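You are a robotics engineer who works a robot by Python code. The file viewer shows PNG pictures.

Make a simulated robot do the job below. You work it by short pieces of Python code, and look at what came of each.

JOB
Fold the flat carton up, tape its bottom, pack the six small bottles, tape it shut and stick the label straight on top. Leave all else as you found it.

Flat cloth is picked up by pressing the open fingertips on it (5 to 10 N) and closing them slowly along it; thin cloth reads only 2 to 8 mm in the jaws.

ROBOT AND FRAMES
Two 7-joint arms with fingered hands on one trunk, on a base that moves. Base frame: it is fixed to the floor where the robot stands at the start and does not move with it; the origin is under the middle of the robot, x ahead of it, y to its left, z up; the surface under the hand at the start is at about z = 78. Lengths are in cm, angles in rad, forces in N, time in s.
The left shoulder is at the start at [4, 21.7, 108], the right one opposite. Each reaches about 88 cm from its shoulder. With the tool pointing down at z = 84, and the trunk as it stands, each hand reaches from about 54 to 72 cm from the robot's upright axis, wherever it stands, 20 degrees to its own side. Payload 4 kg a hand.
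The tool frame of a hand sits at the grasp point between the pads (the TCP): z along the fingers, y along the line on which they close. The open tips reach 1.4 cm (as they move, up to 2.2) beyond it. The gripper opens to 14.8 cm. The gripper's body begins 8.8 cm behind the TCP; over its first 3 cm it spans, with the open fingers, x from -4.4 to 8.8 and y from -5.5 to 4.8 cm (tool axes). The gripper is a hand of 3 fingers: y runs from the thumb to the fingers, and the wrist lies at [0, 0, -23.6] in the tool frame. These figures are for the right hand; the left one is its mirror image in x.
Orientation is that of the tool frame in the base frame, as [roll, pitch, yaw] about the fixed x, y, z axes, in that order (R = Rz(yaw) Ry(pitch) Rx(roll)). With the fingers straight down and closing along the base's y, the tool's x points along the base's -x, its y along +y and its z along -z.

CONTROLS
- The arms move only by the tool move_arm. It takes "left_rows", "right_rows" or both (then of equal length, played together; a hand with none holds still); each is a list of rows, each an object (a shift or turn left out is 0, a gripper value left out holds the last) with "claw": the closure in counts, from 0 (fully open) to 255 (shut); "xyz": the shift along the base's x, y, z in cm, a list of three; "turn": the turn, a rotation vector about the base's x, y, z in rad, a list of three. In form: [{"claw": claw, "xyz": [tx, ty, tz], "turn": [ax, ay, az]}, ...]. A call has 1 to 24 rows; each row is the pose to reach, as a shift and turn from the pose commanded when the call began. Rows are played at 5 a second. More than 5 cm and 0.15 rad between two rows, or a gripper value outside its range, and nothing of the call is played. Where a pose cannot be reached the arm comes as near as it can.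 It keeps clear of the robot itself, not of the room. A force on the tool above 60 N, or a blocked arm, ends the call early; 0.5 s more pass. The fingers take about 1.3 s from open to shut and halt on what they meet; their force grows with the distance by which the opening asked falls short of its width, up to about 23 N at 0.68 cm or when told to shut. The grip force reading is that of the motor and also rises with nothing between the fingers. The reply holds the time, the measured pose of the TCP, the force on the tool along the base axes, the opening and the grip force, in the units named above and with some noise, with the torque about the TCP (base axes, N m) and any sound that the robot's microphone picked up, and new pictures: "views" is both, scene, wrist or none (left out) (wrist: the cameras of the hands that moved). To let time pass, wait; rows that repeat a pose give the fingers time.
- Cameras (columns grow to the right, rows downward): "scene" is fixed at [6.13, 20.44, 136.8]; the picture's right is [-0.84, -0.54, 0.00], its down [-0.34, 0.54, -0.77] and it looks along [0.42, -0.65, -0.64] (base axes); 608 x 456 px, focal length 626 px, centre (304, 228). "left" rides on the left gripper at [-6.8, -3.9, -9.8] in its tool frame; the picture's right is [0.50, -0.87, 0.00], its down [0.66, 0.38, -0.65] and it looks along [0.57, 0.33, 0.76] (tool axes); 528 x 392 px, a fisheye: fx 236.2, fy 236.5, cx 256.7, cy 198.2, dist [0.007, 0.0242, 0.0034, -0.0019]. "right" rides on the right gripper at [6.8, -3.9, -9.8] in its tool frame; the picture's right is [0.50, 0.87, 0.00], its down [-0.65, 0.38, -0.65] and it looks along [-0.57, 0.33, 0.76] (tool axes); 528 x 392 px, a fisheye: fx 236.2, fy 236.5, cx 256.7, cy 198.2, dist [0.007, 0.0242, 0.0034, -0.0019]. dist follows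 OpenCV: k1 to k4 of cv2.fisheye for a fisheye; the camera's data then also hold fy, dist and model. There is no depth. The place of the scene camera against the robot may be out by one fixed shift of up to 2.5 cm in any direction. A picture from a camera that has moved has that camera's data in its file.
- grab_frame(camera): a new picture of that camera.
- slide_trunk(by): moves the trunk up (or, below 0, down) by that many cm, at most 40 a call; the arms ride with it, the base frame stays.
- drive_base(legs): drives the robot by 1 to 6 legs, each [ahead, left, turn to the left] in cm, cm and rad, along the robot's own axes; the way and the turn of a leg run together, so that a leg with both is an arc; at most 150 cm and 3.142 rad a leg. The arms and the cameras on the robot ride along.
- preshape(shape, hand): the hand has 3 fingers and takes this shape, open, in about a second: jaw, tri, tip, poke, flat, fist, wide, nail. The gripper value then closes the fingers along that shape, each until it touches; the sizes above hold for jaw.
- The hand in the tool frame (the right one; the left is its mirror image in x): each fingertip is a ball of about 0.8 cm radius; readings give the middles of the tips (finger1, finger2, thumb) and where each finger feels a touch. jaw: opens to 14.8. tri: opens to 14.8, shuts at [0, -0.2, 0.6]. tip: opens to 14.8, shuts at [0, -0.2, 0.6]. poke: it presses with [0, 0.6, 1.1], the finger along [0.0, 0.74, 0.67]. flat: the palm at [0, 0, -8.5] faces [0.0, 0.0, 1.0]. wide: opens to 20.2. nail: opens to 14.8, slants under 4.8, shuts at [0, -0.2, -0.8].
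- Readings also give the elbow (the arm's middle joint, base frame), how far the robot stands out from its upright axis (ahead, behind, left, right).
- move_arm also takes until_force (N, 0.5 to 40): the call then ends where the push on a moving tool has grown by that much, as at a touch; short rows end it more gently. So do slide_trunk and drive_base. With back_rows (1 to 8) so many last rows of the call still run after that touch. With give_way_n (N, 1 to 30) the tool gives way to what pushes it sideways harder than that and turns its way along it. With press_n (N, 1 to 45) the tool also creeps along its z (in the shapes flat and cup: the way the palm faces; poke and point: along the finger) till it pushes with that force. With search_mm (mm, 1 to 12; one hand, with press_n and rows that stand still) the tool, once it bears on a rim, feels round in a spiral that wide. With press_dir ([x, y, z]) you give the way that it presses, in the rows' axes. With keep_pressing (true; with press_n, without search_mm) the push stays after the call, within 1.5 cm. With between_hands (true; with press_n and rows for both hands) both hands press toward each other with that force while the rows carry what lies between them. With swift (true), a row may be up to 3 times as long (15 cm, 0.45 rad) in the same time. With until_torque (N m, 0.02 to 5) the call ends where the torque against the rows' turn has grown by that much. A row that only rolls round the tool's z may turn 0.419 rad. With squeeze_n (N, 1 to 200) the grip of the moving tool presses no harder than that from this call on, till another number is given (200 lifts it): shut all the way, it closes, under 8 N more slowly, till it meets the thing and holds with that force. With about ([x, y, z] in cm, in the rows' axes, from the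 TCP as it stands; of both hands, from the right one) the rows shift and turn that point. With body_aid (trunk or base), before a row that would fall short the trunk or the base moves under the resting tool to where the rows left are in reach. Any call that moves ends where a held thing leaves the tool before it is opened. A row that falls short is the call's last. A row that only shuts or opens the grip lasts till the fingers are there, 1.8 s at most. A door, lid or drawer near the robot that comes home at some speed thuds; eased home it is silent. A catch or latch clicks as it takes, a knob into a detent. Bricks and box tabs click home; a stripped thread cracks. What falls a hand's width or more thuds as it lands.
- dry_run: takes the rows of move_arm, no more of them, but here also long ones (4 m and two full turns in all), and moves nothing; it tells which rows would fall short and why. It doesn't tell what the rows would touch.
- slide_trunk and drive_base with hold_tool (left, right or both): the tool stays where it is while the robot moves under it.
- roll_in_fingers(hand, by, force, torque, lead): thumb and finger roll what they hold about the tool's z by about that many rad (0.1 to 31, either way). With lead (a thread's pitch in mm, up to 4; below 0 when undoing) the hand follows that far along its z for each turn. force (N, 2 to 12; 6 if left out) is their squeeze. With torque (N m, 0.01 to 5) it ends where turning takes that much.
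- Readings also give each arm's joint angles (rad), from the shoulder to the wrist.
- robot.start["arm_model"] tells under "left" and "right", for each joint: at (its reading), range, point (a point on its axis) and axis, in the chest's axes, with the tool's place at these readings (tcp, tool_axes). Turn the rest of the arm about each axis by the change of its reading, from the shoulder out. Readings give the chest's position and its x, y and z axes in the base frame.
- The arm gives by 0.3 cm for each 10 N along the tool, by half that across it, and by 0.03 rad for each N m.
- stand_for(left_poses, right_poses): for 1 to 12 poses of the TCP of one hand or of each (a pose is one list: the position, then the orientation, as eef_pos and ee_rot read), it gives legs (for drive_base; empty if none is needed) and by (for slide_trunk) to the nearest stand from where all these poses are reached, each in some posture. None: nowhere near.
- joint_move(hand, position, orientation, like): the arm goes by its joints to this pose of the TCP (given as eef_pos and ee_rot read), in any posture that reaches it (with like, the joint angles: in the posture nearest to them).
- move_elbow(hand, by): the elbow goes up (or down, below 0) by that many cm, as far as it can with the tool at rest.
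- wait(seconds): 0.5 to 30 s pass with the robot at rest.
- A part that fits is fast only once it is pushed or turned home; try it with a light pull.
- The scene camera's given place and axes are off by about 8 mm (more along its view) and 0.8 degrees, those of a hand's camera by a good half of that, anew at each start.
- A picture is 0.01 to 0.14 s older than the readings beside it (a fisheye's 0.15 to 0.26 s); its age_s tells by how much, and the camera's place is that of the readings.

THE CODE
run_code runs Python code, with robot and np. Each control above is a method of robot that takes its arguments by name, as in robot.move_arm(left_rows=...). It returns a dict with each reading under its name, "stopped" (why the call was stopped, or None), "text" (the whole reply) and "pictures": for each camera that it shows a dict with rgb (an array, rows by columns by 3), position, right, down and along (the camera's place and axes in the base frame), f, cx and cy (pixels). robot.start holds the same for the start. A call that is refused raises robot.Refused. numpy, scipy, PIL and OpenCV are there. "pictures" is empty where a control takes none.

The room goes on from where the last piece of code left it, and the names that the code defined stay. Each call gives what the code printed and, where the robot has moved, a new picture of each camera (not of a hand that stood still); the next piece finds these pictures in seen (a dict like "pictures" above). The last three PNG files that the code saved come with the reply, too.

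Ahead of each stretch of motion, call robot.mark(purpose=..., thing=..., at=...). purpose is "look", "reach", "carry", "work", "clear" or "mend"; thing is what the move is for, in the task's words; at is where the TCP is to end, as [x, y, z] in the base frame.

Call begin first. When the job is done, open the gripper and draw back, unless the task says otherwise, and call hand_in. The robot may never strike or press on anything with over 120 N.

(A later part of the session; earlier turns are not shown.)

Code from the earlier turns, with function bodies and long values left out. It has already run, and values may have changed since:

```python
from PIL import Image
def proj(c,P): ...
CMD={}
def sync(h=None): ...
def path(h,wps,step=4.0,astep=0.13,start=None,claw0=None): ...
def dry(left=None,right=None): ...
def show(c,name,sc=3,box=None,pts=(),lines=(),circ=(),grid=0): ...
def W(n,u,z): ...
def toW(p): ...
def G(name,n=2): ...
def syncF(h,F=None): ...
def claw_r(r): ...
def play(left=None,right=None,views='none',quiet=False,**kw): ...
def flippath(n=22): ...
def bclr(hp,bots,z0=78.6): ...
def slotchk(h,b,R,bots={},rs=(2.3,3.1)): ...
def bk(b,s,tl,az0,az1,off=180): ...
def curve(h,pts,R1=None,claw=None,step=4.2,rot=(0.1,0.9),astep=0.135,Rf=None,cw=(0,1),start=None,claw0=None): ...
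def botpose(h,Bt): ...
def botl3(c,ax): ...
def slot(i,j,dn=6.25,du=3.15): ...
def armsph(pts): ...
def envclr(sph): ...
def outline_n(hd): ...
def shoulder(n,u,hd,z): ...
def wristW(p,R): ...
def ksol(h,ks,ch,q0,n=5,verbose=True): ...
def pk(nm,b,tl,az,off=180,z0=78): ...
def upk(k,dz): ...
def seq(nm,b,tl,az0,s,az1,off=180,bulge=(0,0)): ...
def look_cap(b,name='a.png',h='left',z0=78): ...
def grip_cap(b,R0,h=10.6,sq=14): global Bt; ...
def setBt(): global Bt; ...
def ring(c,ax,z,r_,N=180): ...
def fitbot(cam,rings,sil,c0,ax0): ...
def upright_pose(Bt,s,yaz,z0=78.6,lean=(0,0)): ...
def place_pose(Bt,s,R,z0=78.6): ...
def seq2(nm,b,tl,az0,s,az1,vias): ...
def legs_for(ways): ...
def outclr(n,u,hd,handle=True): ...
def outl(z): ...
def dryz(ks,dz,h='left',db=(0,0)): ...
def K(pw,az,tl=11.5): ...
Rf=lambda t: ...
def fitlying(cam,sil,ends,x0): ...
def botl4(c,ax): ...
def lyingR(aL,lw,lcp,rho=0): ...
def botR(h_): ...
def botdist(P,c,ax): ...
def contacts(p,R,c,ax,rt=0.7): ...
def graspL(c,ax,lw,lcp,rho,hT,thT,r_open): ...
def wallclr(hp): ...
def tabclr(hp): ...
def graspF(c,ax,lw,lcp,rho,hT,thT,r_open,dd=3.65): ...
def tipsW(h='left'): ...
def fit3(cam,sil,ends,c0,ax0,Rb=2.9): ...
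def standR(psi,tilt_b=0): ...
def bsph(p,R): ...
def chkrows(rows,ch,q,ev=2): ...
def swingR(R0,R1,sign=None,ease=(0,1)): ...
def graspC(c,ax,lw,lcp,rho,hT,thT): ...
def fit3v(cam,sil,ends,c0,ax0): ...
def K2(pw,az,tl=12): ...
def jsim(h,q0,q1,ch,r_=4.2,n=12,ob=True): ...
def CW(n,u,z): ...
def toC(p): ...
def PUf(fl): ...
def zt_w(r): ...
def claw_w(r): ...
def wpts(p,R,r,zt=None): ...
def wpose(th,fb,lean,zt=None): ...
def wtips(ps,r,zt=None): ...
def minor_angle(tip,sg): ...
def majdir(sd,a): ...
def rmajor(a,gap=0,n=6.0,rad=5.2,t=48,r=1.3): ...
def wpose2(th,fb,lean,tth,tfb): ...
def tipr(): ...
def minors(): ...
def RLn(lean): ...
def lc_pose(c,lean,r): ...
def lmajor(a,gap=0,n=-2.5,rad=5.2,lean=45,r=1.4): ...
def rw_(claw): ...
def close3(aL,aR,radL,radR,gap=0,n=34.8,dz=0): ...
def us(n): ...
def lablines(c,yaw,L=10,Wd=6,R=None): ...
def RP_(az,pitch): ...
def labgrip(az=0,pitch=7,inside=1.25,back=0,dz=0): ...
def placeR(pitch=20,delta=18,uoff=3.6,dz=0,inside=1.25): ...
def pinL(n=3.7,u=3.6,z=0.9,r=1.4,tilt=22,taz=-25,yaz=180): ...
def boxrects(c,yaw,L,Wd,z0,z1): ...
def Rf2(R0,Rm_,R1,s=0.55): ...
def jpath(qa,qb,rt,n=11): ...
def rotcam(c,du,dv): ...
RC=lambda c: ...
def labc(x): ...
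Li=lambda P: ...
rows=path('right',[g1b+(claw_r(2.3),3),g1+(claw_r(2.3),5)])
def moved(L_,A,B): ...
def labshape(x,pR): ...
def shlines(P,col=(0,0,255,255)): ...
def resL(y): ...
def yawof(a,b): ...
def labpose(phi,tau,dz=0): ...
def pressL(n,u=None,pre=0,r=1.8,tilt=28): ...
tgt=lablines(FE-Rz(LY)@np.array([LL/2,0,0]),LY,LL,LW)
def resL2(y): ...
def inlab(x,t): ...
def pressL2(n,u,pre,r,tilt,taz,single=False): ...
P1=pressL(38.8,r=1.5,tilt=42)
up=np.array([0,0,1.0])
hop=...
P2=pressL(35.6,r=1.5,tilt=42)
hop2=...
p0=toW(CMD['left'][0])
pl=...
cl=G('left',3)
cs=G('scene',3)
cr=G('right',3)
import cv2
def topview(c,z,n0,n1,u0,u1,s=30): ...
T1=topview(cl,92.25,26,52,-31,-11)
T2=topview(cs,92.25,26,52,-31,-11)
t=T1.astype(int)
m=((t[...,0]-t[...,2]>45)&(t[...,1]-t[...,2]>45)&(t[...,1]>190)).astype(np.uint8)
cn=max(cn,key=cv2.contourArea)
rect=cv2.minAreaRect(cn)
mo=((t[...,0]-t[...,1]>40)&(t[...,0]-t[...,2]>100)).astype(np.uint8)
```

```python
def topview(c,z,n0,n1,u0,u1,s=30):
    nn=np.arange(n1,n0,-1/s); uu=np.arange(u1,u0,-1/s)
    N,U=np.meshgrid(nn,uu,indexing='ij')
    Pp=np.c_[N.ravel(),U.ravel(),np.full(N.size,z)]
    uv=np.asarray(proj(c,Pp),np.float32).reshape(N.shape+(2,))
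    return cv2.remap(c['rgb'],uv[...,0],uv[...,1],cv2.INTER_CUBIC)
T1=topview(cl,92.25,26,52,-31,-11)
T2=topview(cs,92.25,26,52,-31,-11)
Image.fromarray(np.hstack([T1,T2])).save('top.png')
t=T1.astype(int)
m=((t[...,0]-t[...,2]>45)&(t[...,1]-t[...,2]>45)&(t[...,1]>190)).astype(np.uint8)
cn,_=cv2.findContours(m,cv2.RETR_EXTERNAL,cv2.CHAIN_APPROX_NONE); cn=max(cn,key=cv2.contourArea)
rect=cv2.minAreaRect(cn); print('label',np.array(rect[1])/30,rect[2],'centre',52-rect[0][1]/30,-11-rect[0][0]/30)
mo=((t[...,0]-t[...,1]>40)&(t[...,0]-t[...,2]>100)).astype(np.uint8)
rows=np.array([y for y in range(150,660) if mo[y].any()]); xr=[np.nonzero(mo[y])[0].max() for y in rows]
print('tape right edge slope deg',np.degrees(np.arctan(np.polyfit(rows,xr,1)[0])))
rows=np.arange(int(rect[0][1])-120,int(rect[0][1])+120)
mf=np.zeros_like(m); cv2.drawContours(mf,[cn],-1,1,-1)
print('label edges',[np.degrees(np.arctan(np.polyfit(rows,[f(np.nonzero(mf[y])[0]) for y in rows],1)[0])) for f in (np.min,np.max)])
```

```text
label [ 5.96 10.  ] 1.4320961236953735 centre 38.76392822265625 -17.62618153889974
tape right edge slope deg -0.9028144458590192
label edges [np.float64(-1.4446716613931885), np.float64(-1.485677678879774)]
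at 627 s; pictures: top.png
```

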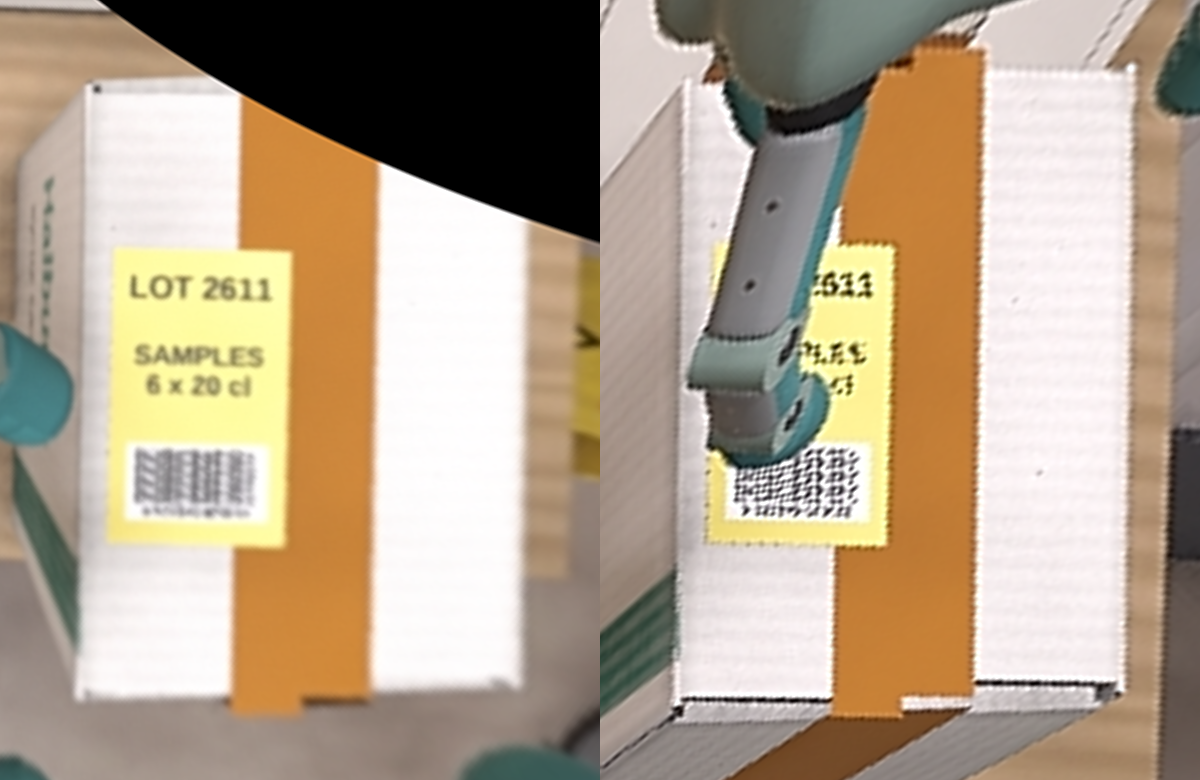

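```python
sync()
pL=toW(CMD['left'][0]); pR=toW(CMD['right'][0]); print(pL,pR)
pl=curve('left',[W(35,-4,105.5),W(32,6,107)],claw=0,cw=(0,0.9),step=3.5)
prr=path('right',[(W(22.5,-38,104.5),None,0,len(pl))])
print(len(pl),len(prr)); dry(left=pl,right=prr)
```

```text
[ 36.   -11.88 102.4 ] [ 24.61 -33.06 103.31]
6 6
every row is in reach
left fingertips at the last pose, as now bent (base frame): [[37.1, -0.9, 104.8], [28.7, 1.1, 104.8], [31.6, -5.4, 109.8]]
right fingertips at the last pose, as now bent (base frame): [[14.2, -46.2, 101.8], [11.7, -37.9, 101.8], [15.6, -41.2, 108.8]]
at 627 s; pictures: scene
```

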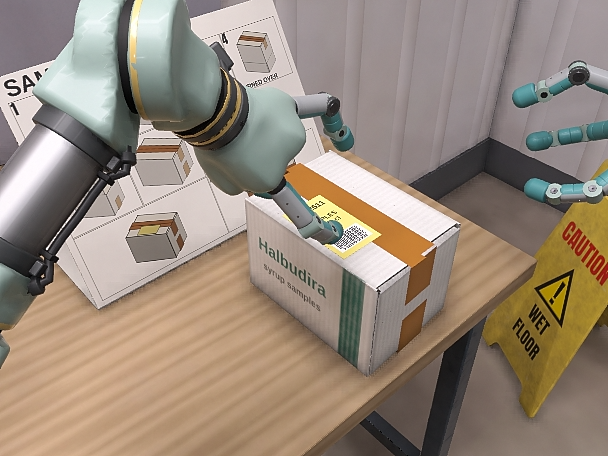

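```python
robot.mark(purpose='clear',thing='carton',at=[float(x) for x in pl[-1][0]])
r=play(left=pl,right=prr)
cs=G('scene',3); show(cs,'s0.png',2)
cl=G('left',3); show(cl,'l0.png',2)
cr=G('right',3); show(cr,'r0.png',2)
```

```text
> left joints allow a turn about the tool's z of: [2.443, -4.189]
   > right joints allow a turn about the tool's z of: [4.712, -1.571]
left p [ 32.64  -1.19 106.79] z [-0.16 -0.64 -0.75] y [ 0.17  0.73 -0.66] F [0.5, -0.2, -0.5] T [0.02, 0.01, 0.01] gap 14.78 gf 0.0 q [1.152, 0.754, -0.689, 2.058, -2.103, 1.81, -0.623] err 0.29 0.000
right p [ 13.28 -41.91 104.46] z [ 0.89  0.27 -0.37] y [-0.36 -0.11 -0.93] F [0.7, 0.5, 0.2] T [0.02, -0.01, -0.03] gap 14.71 gf 0.1 q [2.215, 1.349, -2.471, 1.798, -0.342, 0.553, -1.613] err 0.21 0.000
at 630 s; pictures: scene, right, left, s0.png, l0.png, r0.png
```

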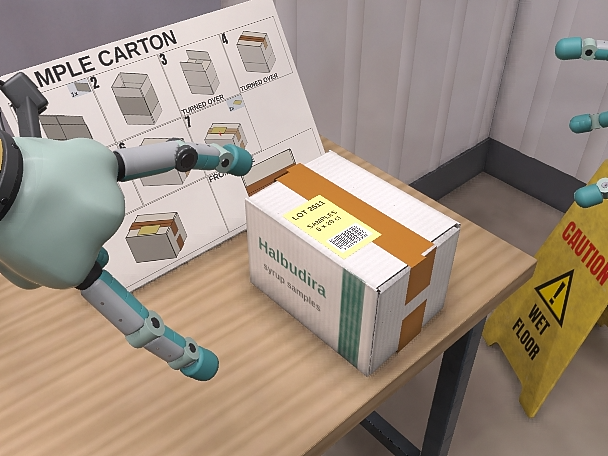

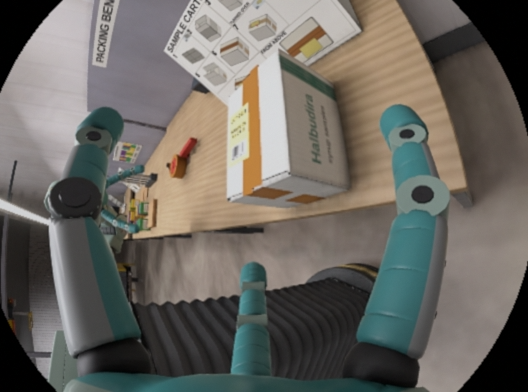

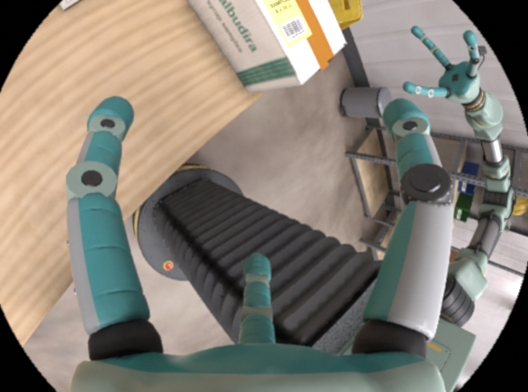

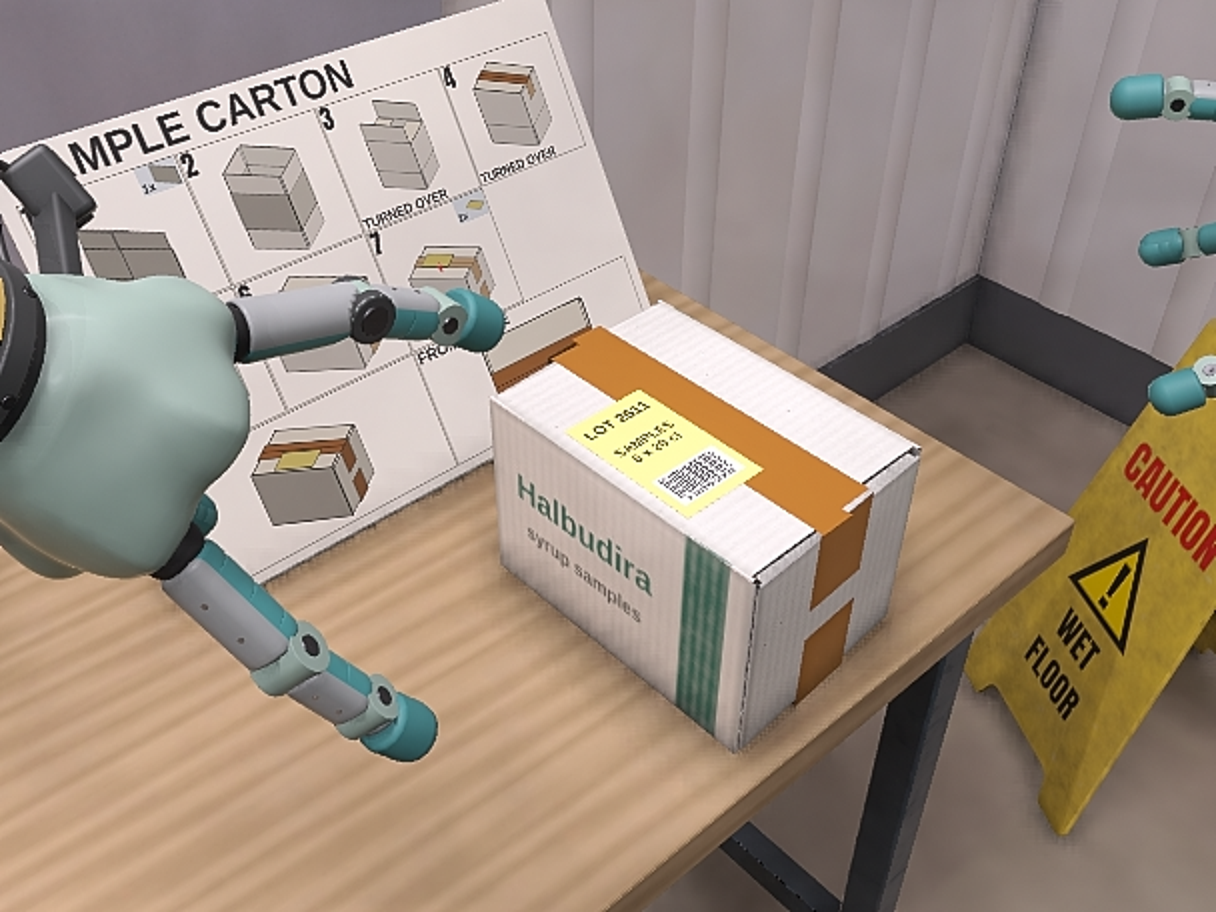

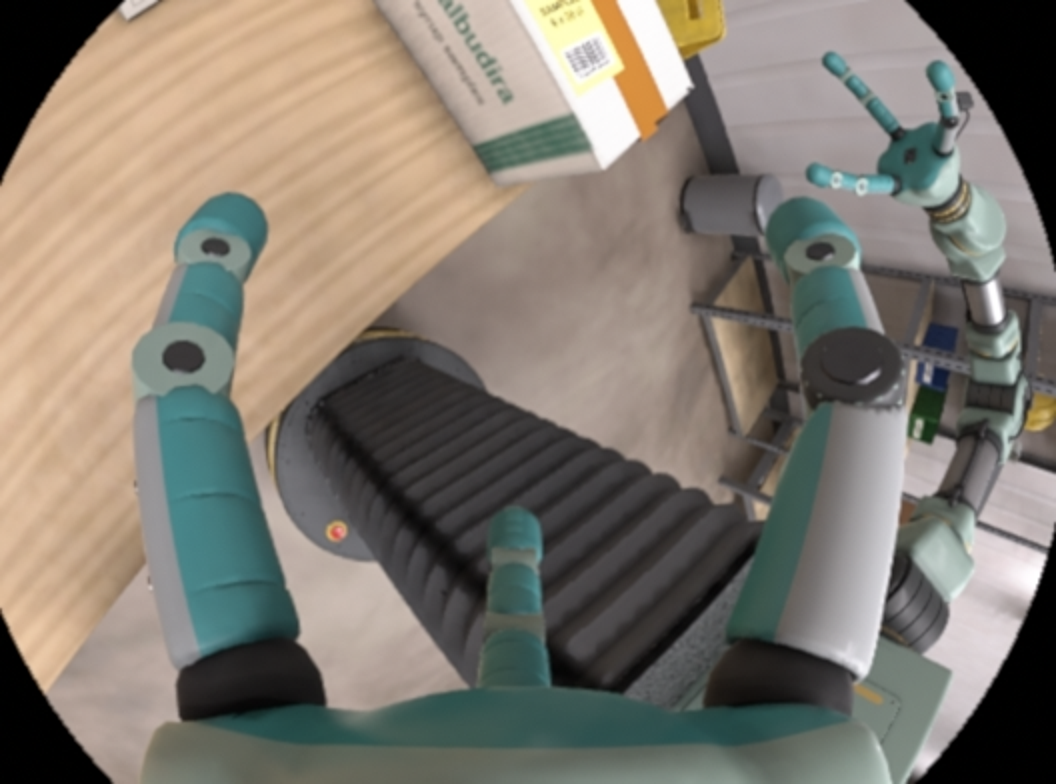

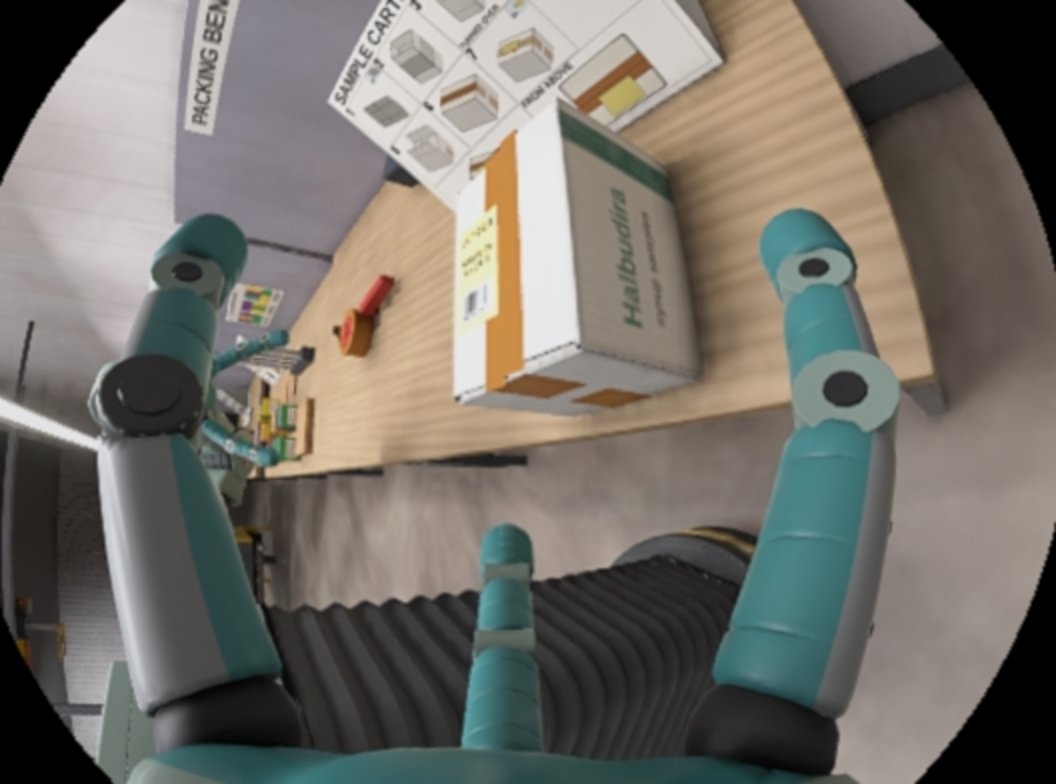

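Request:
hand_in()

```text
Handed in.
```

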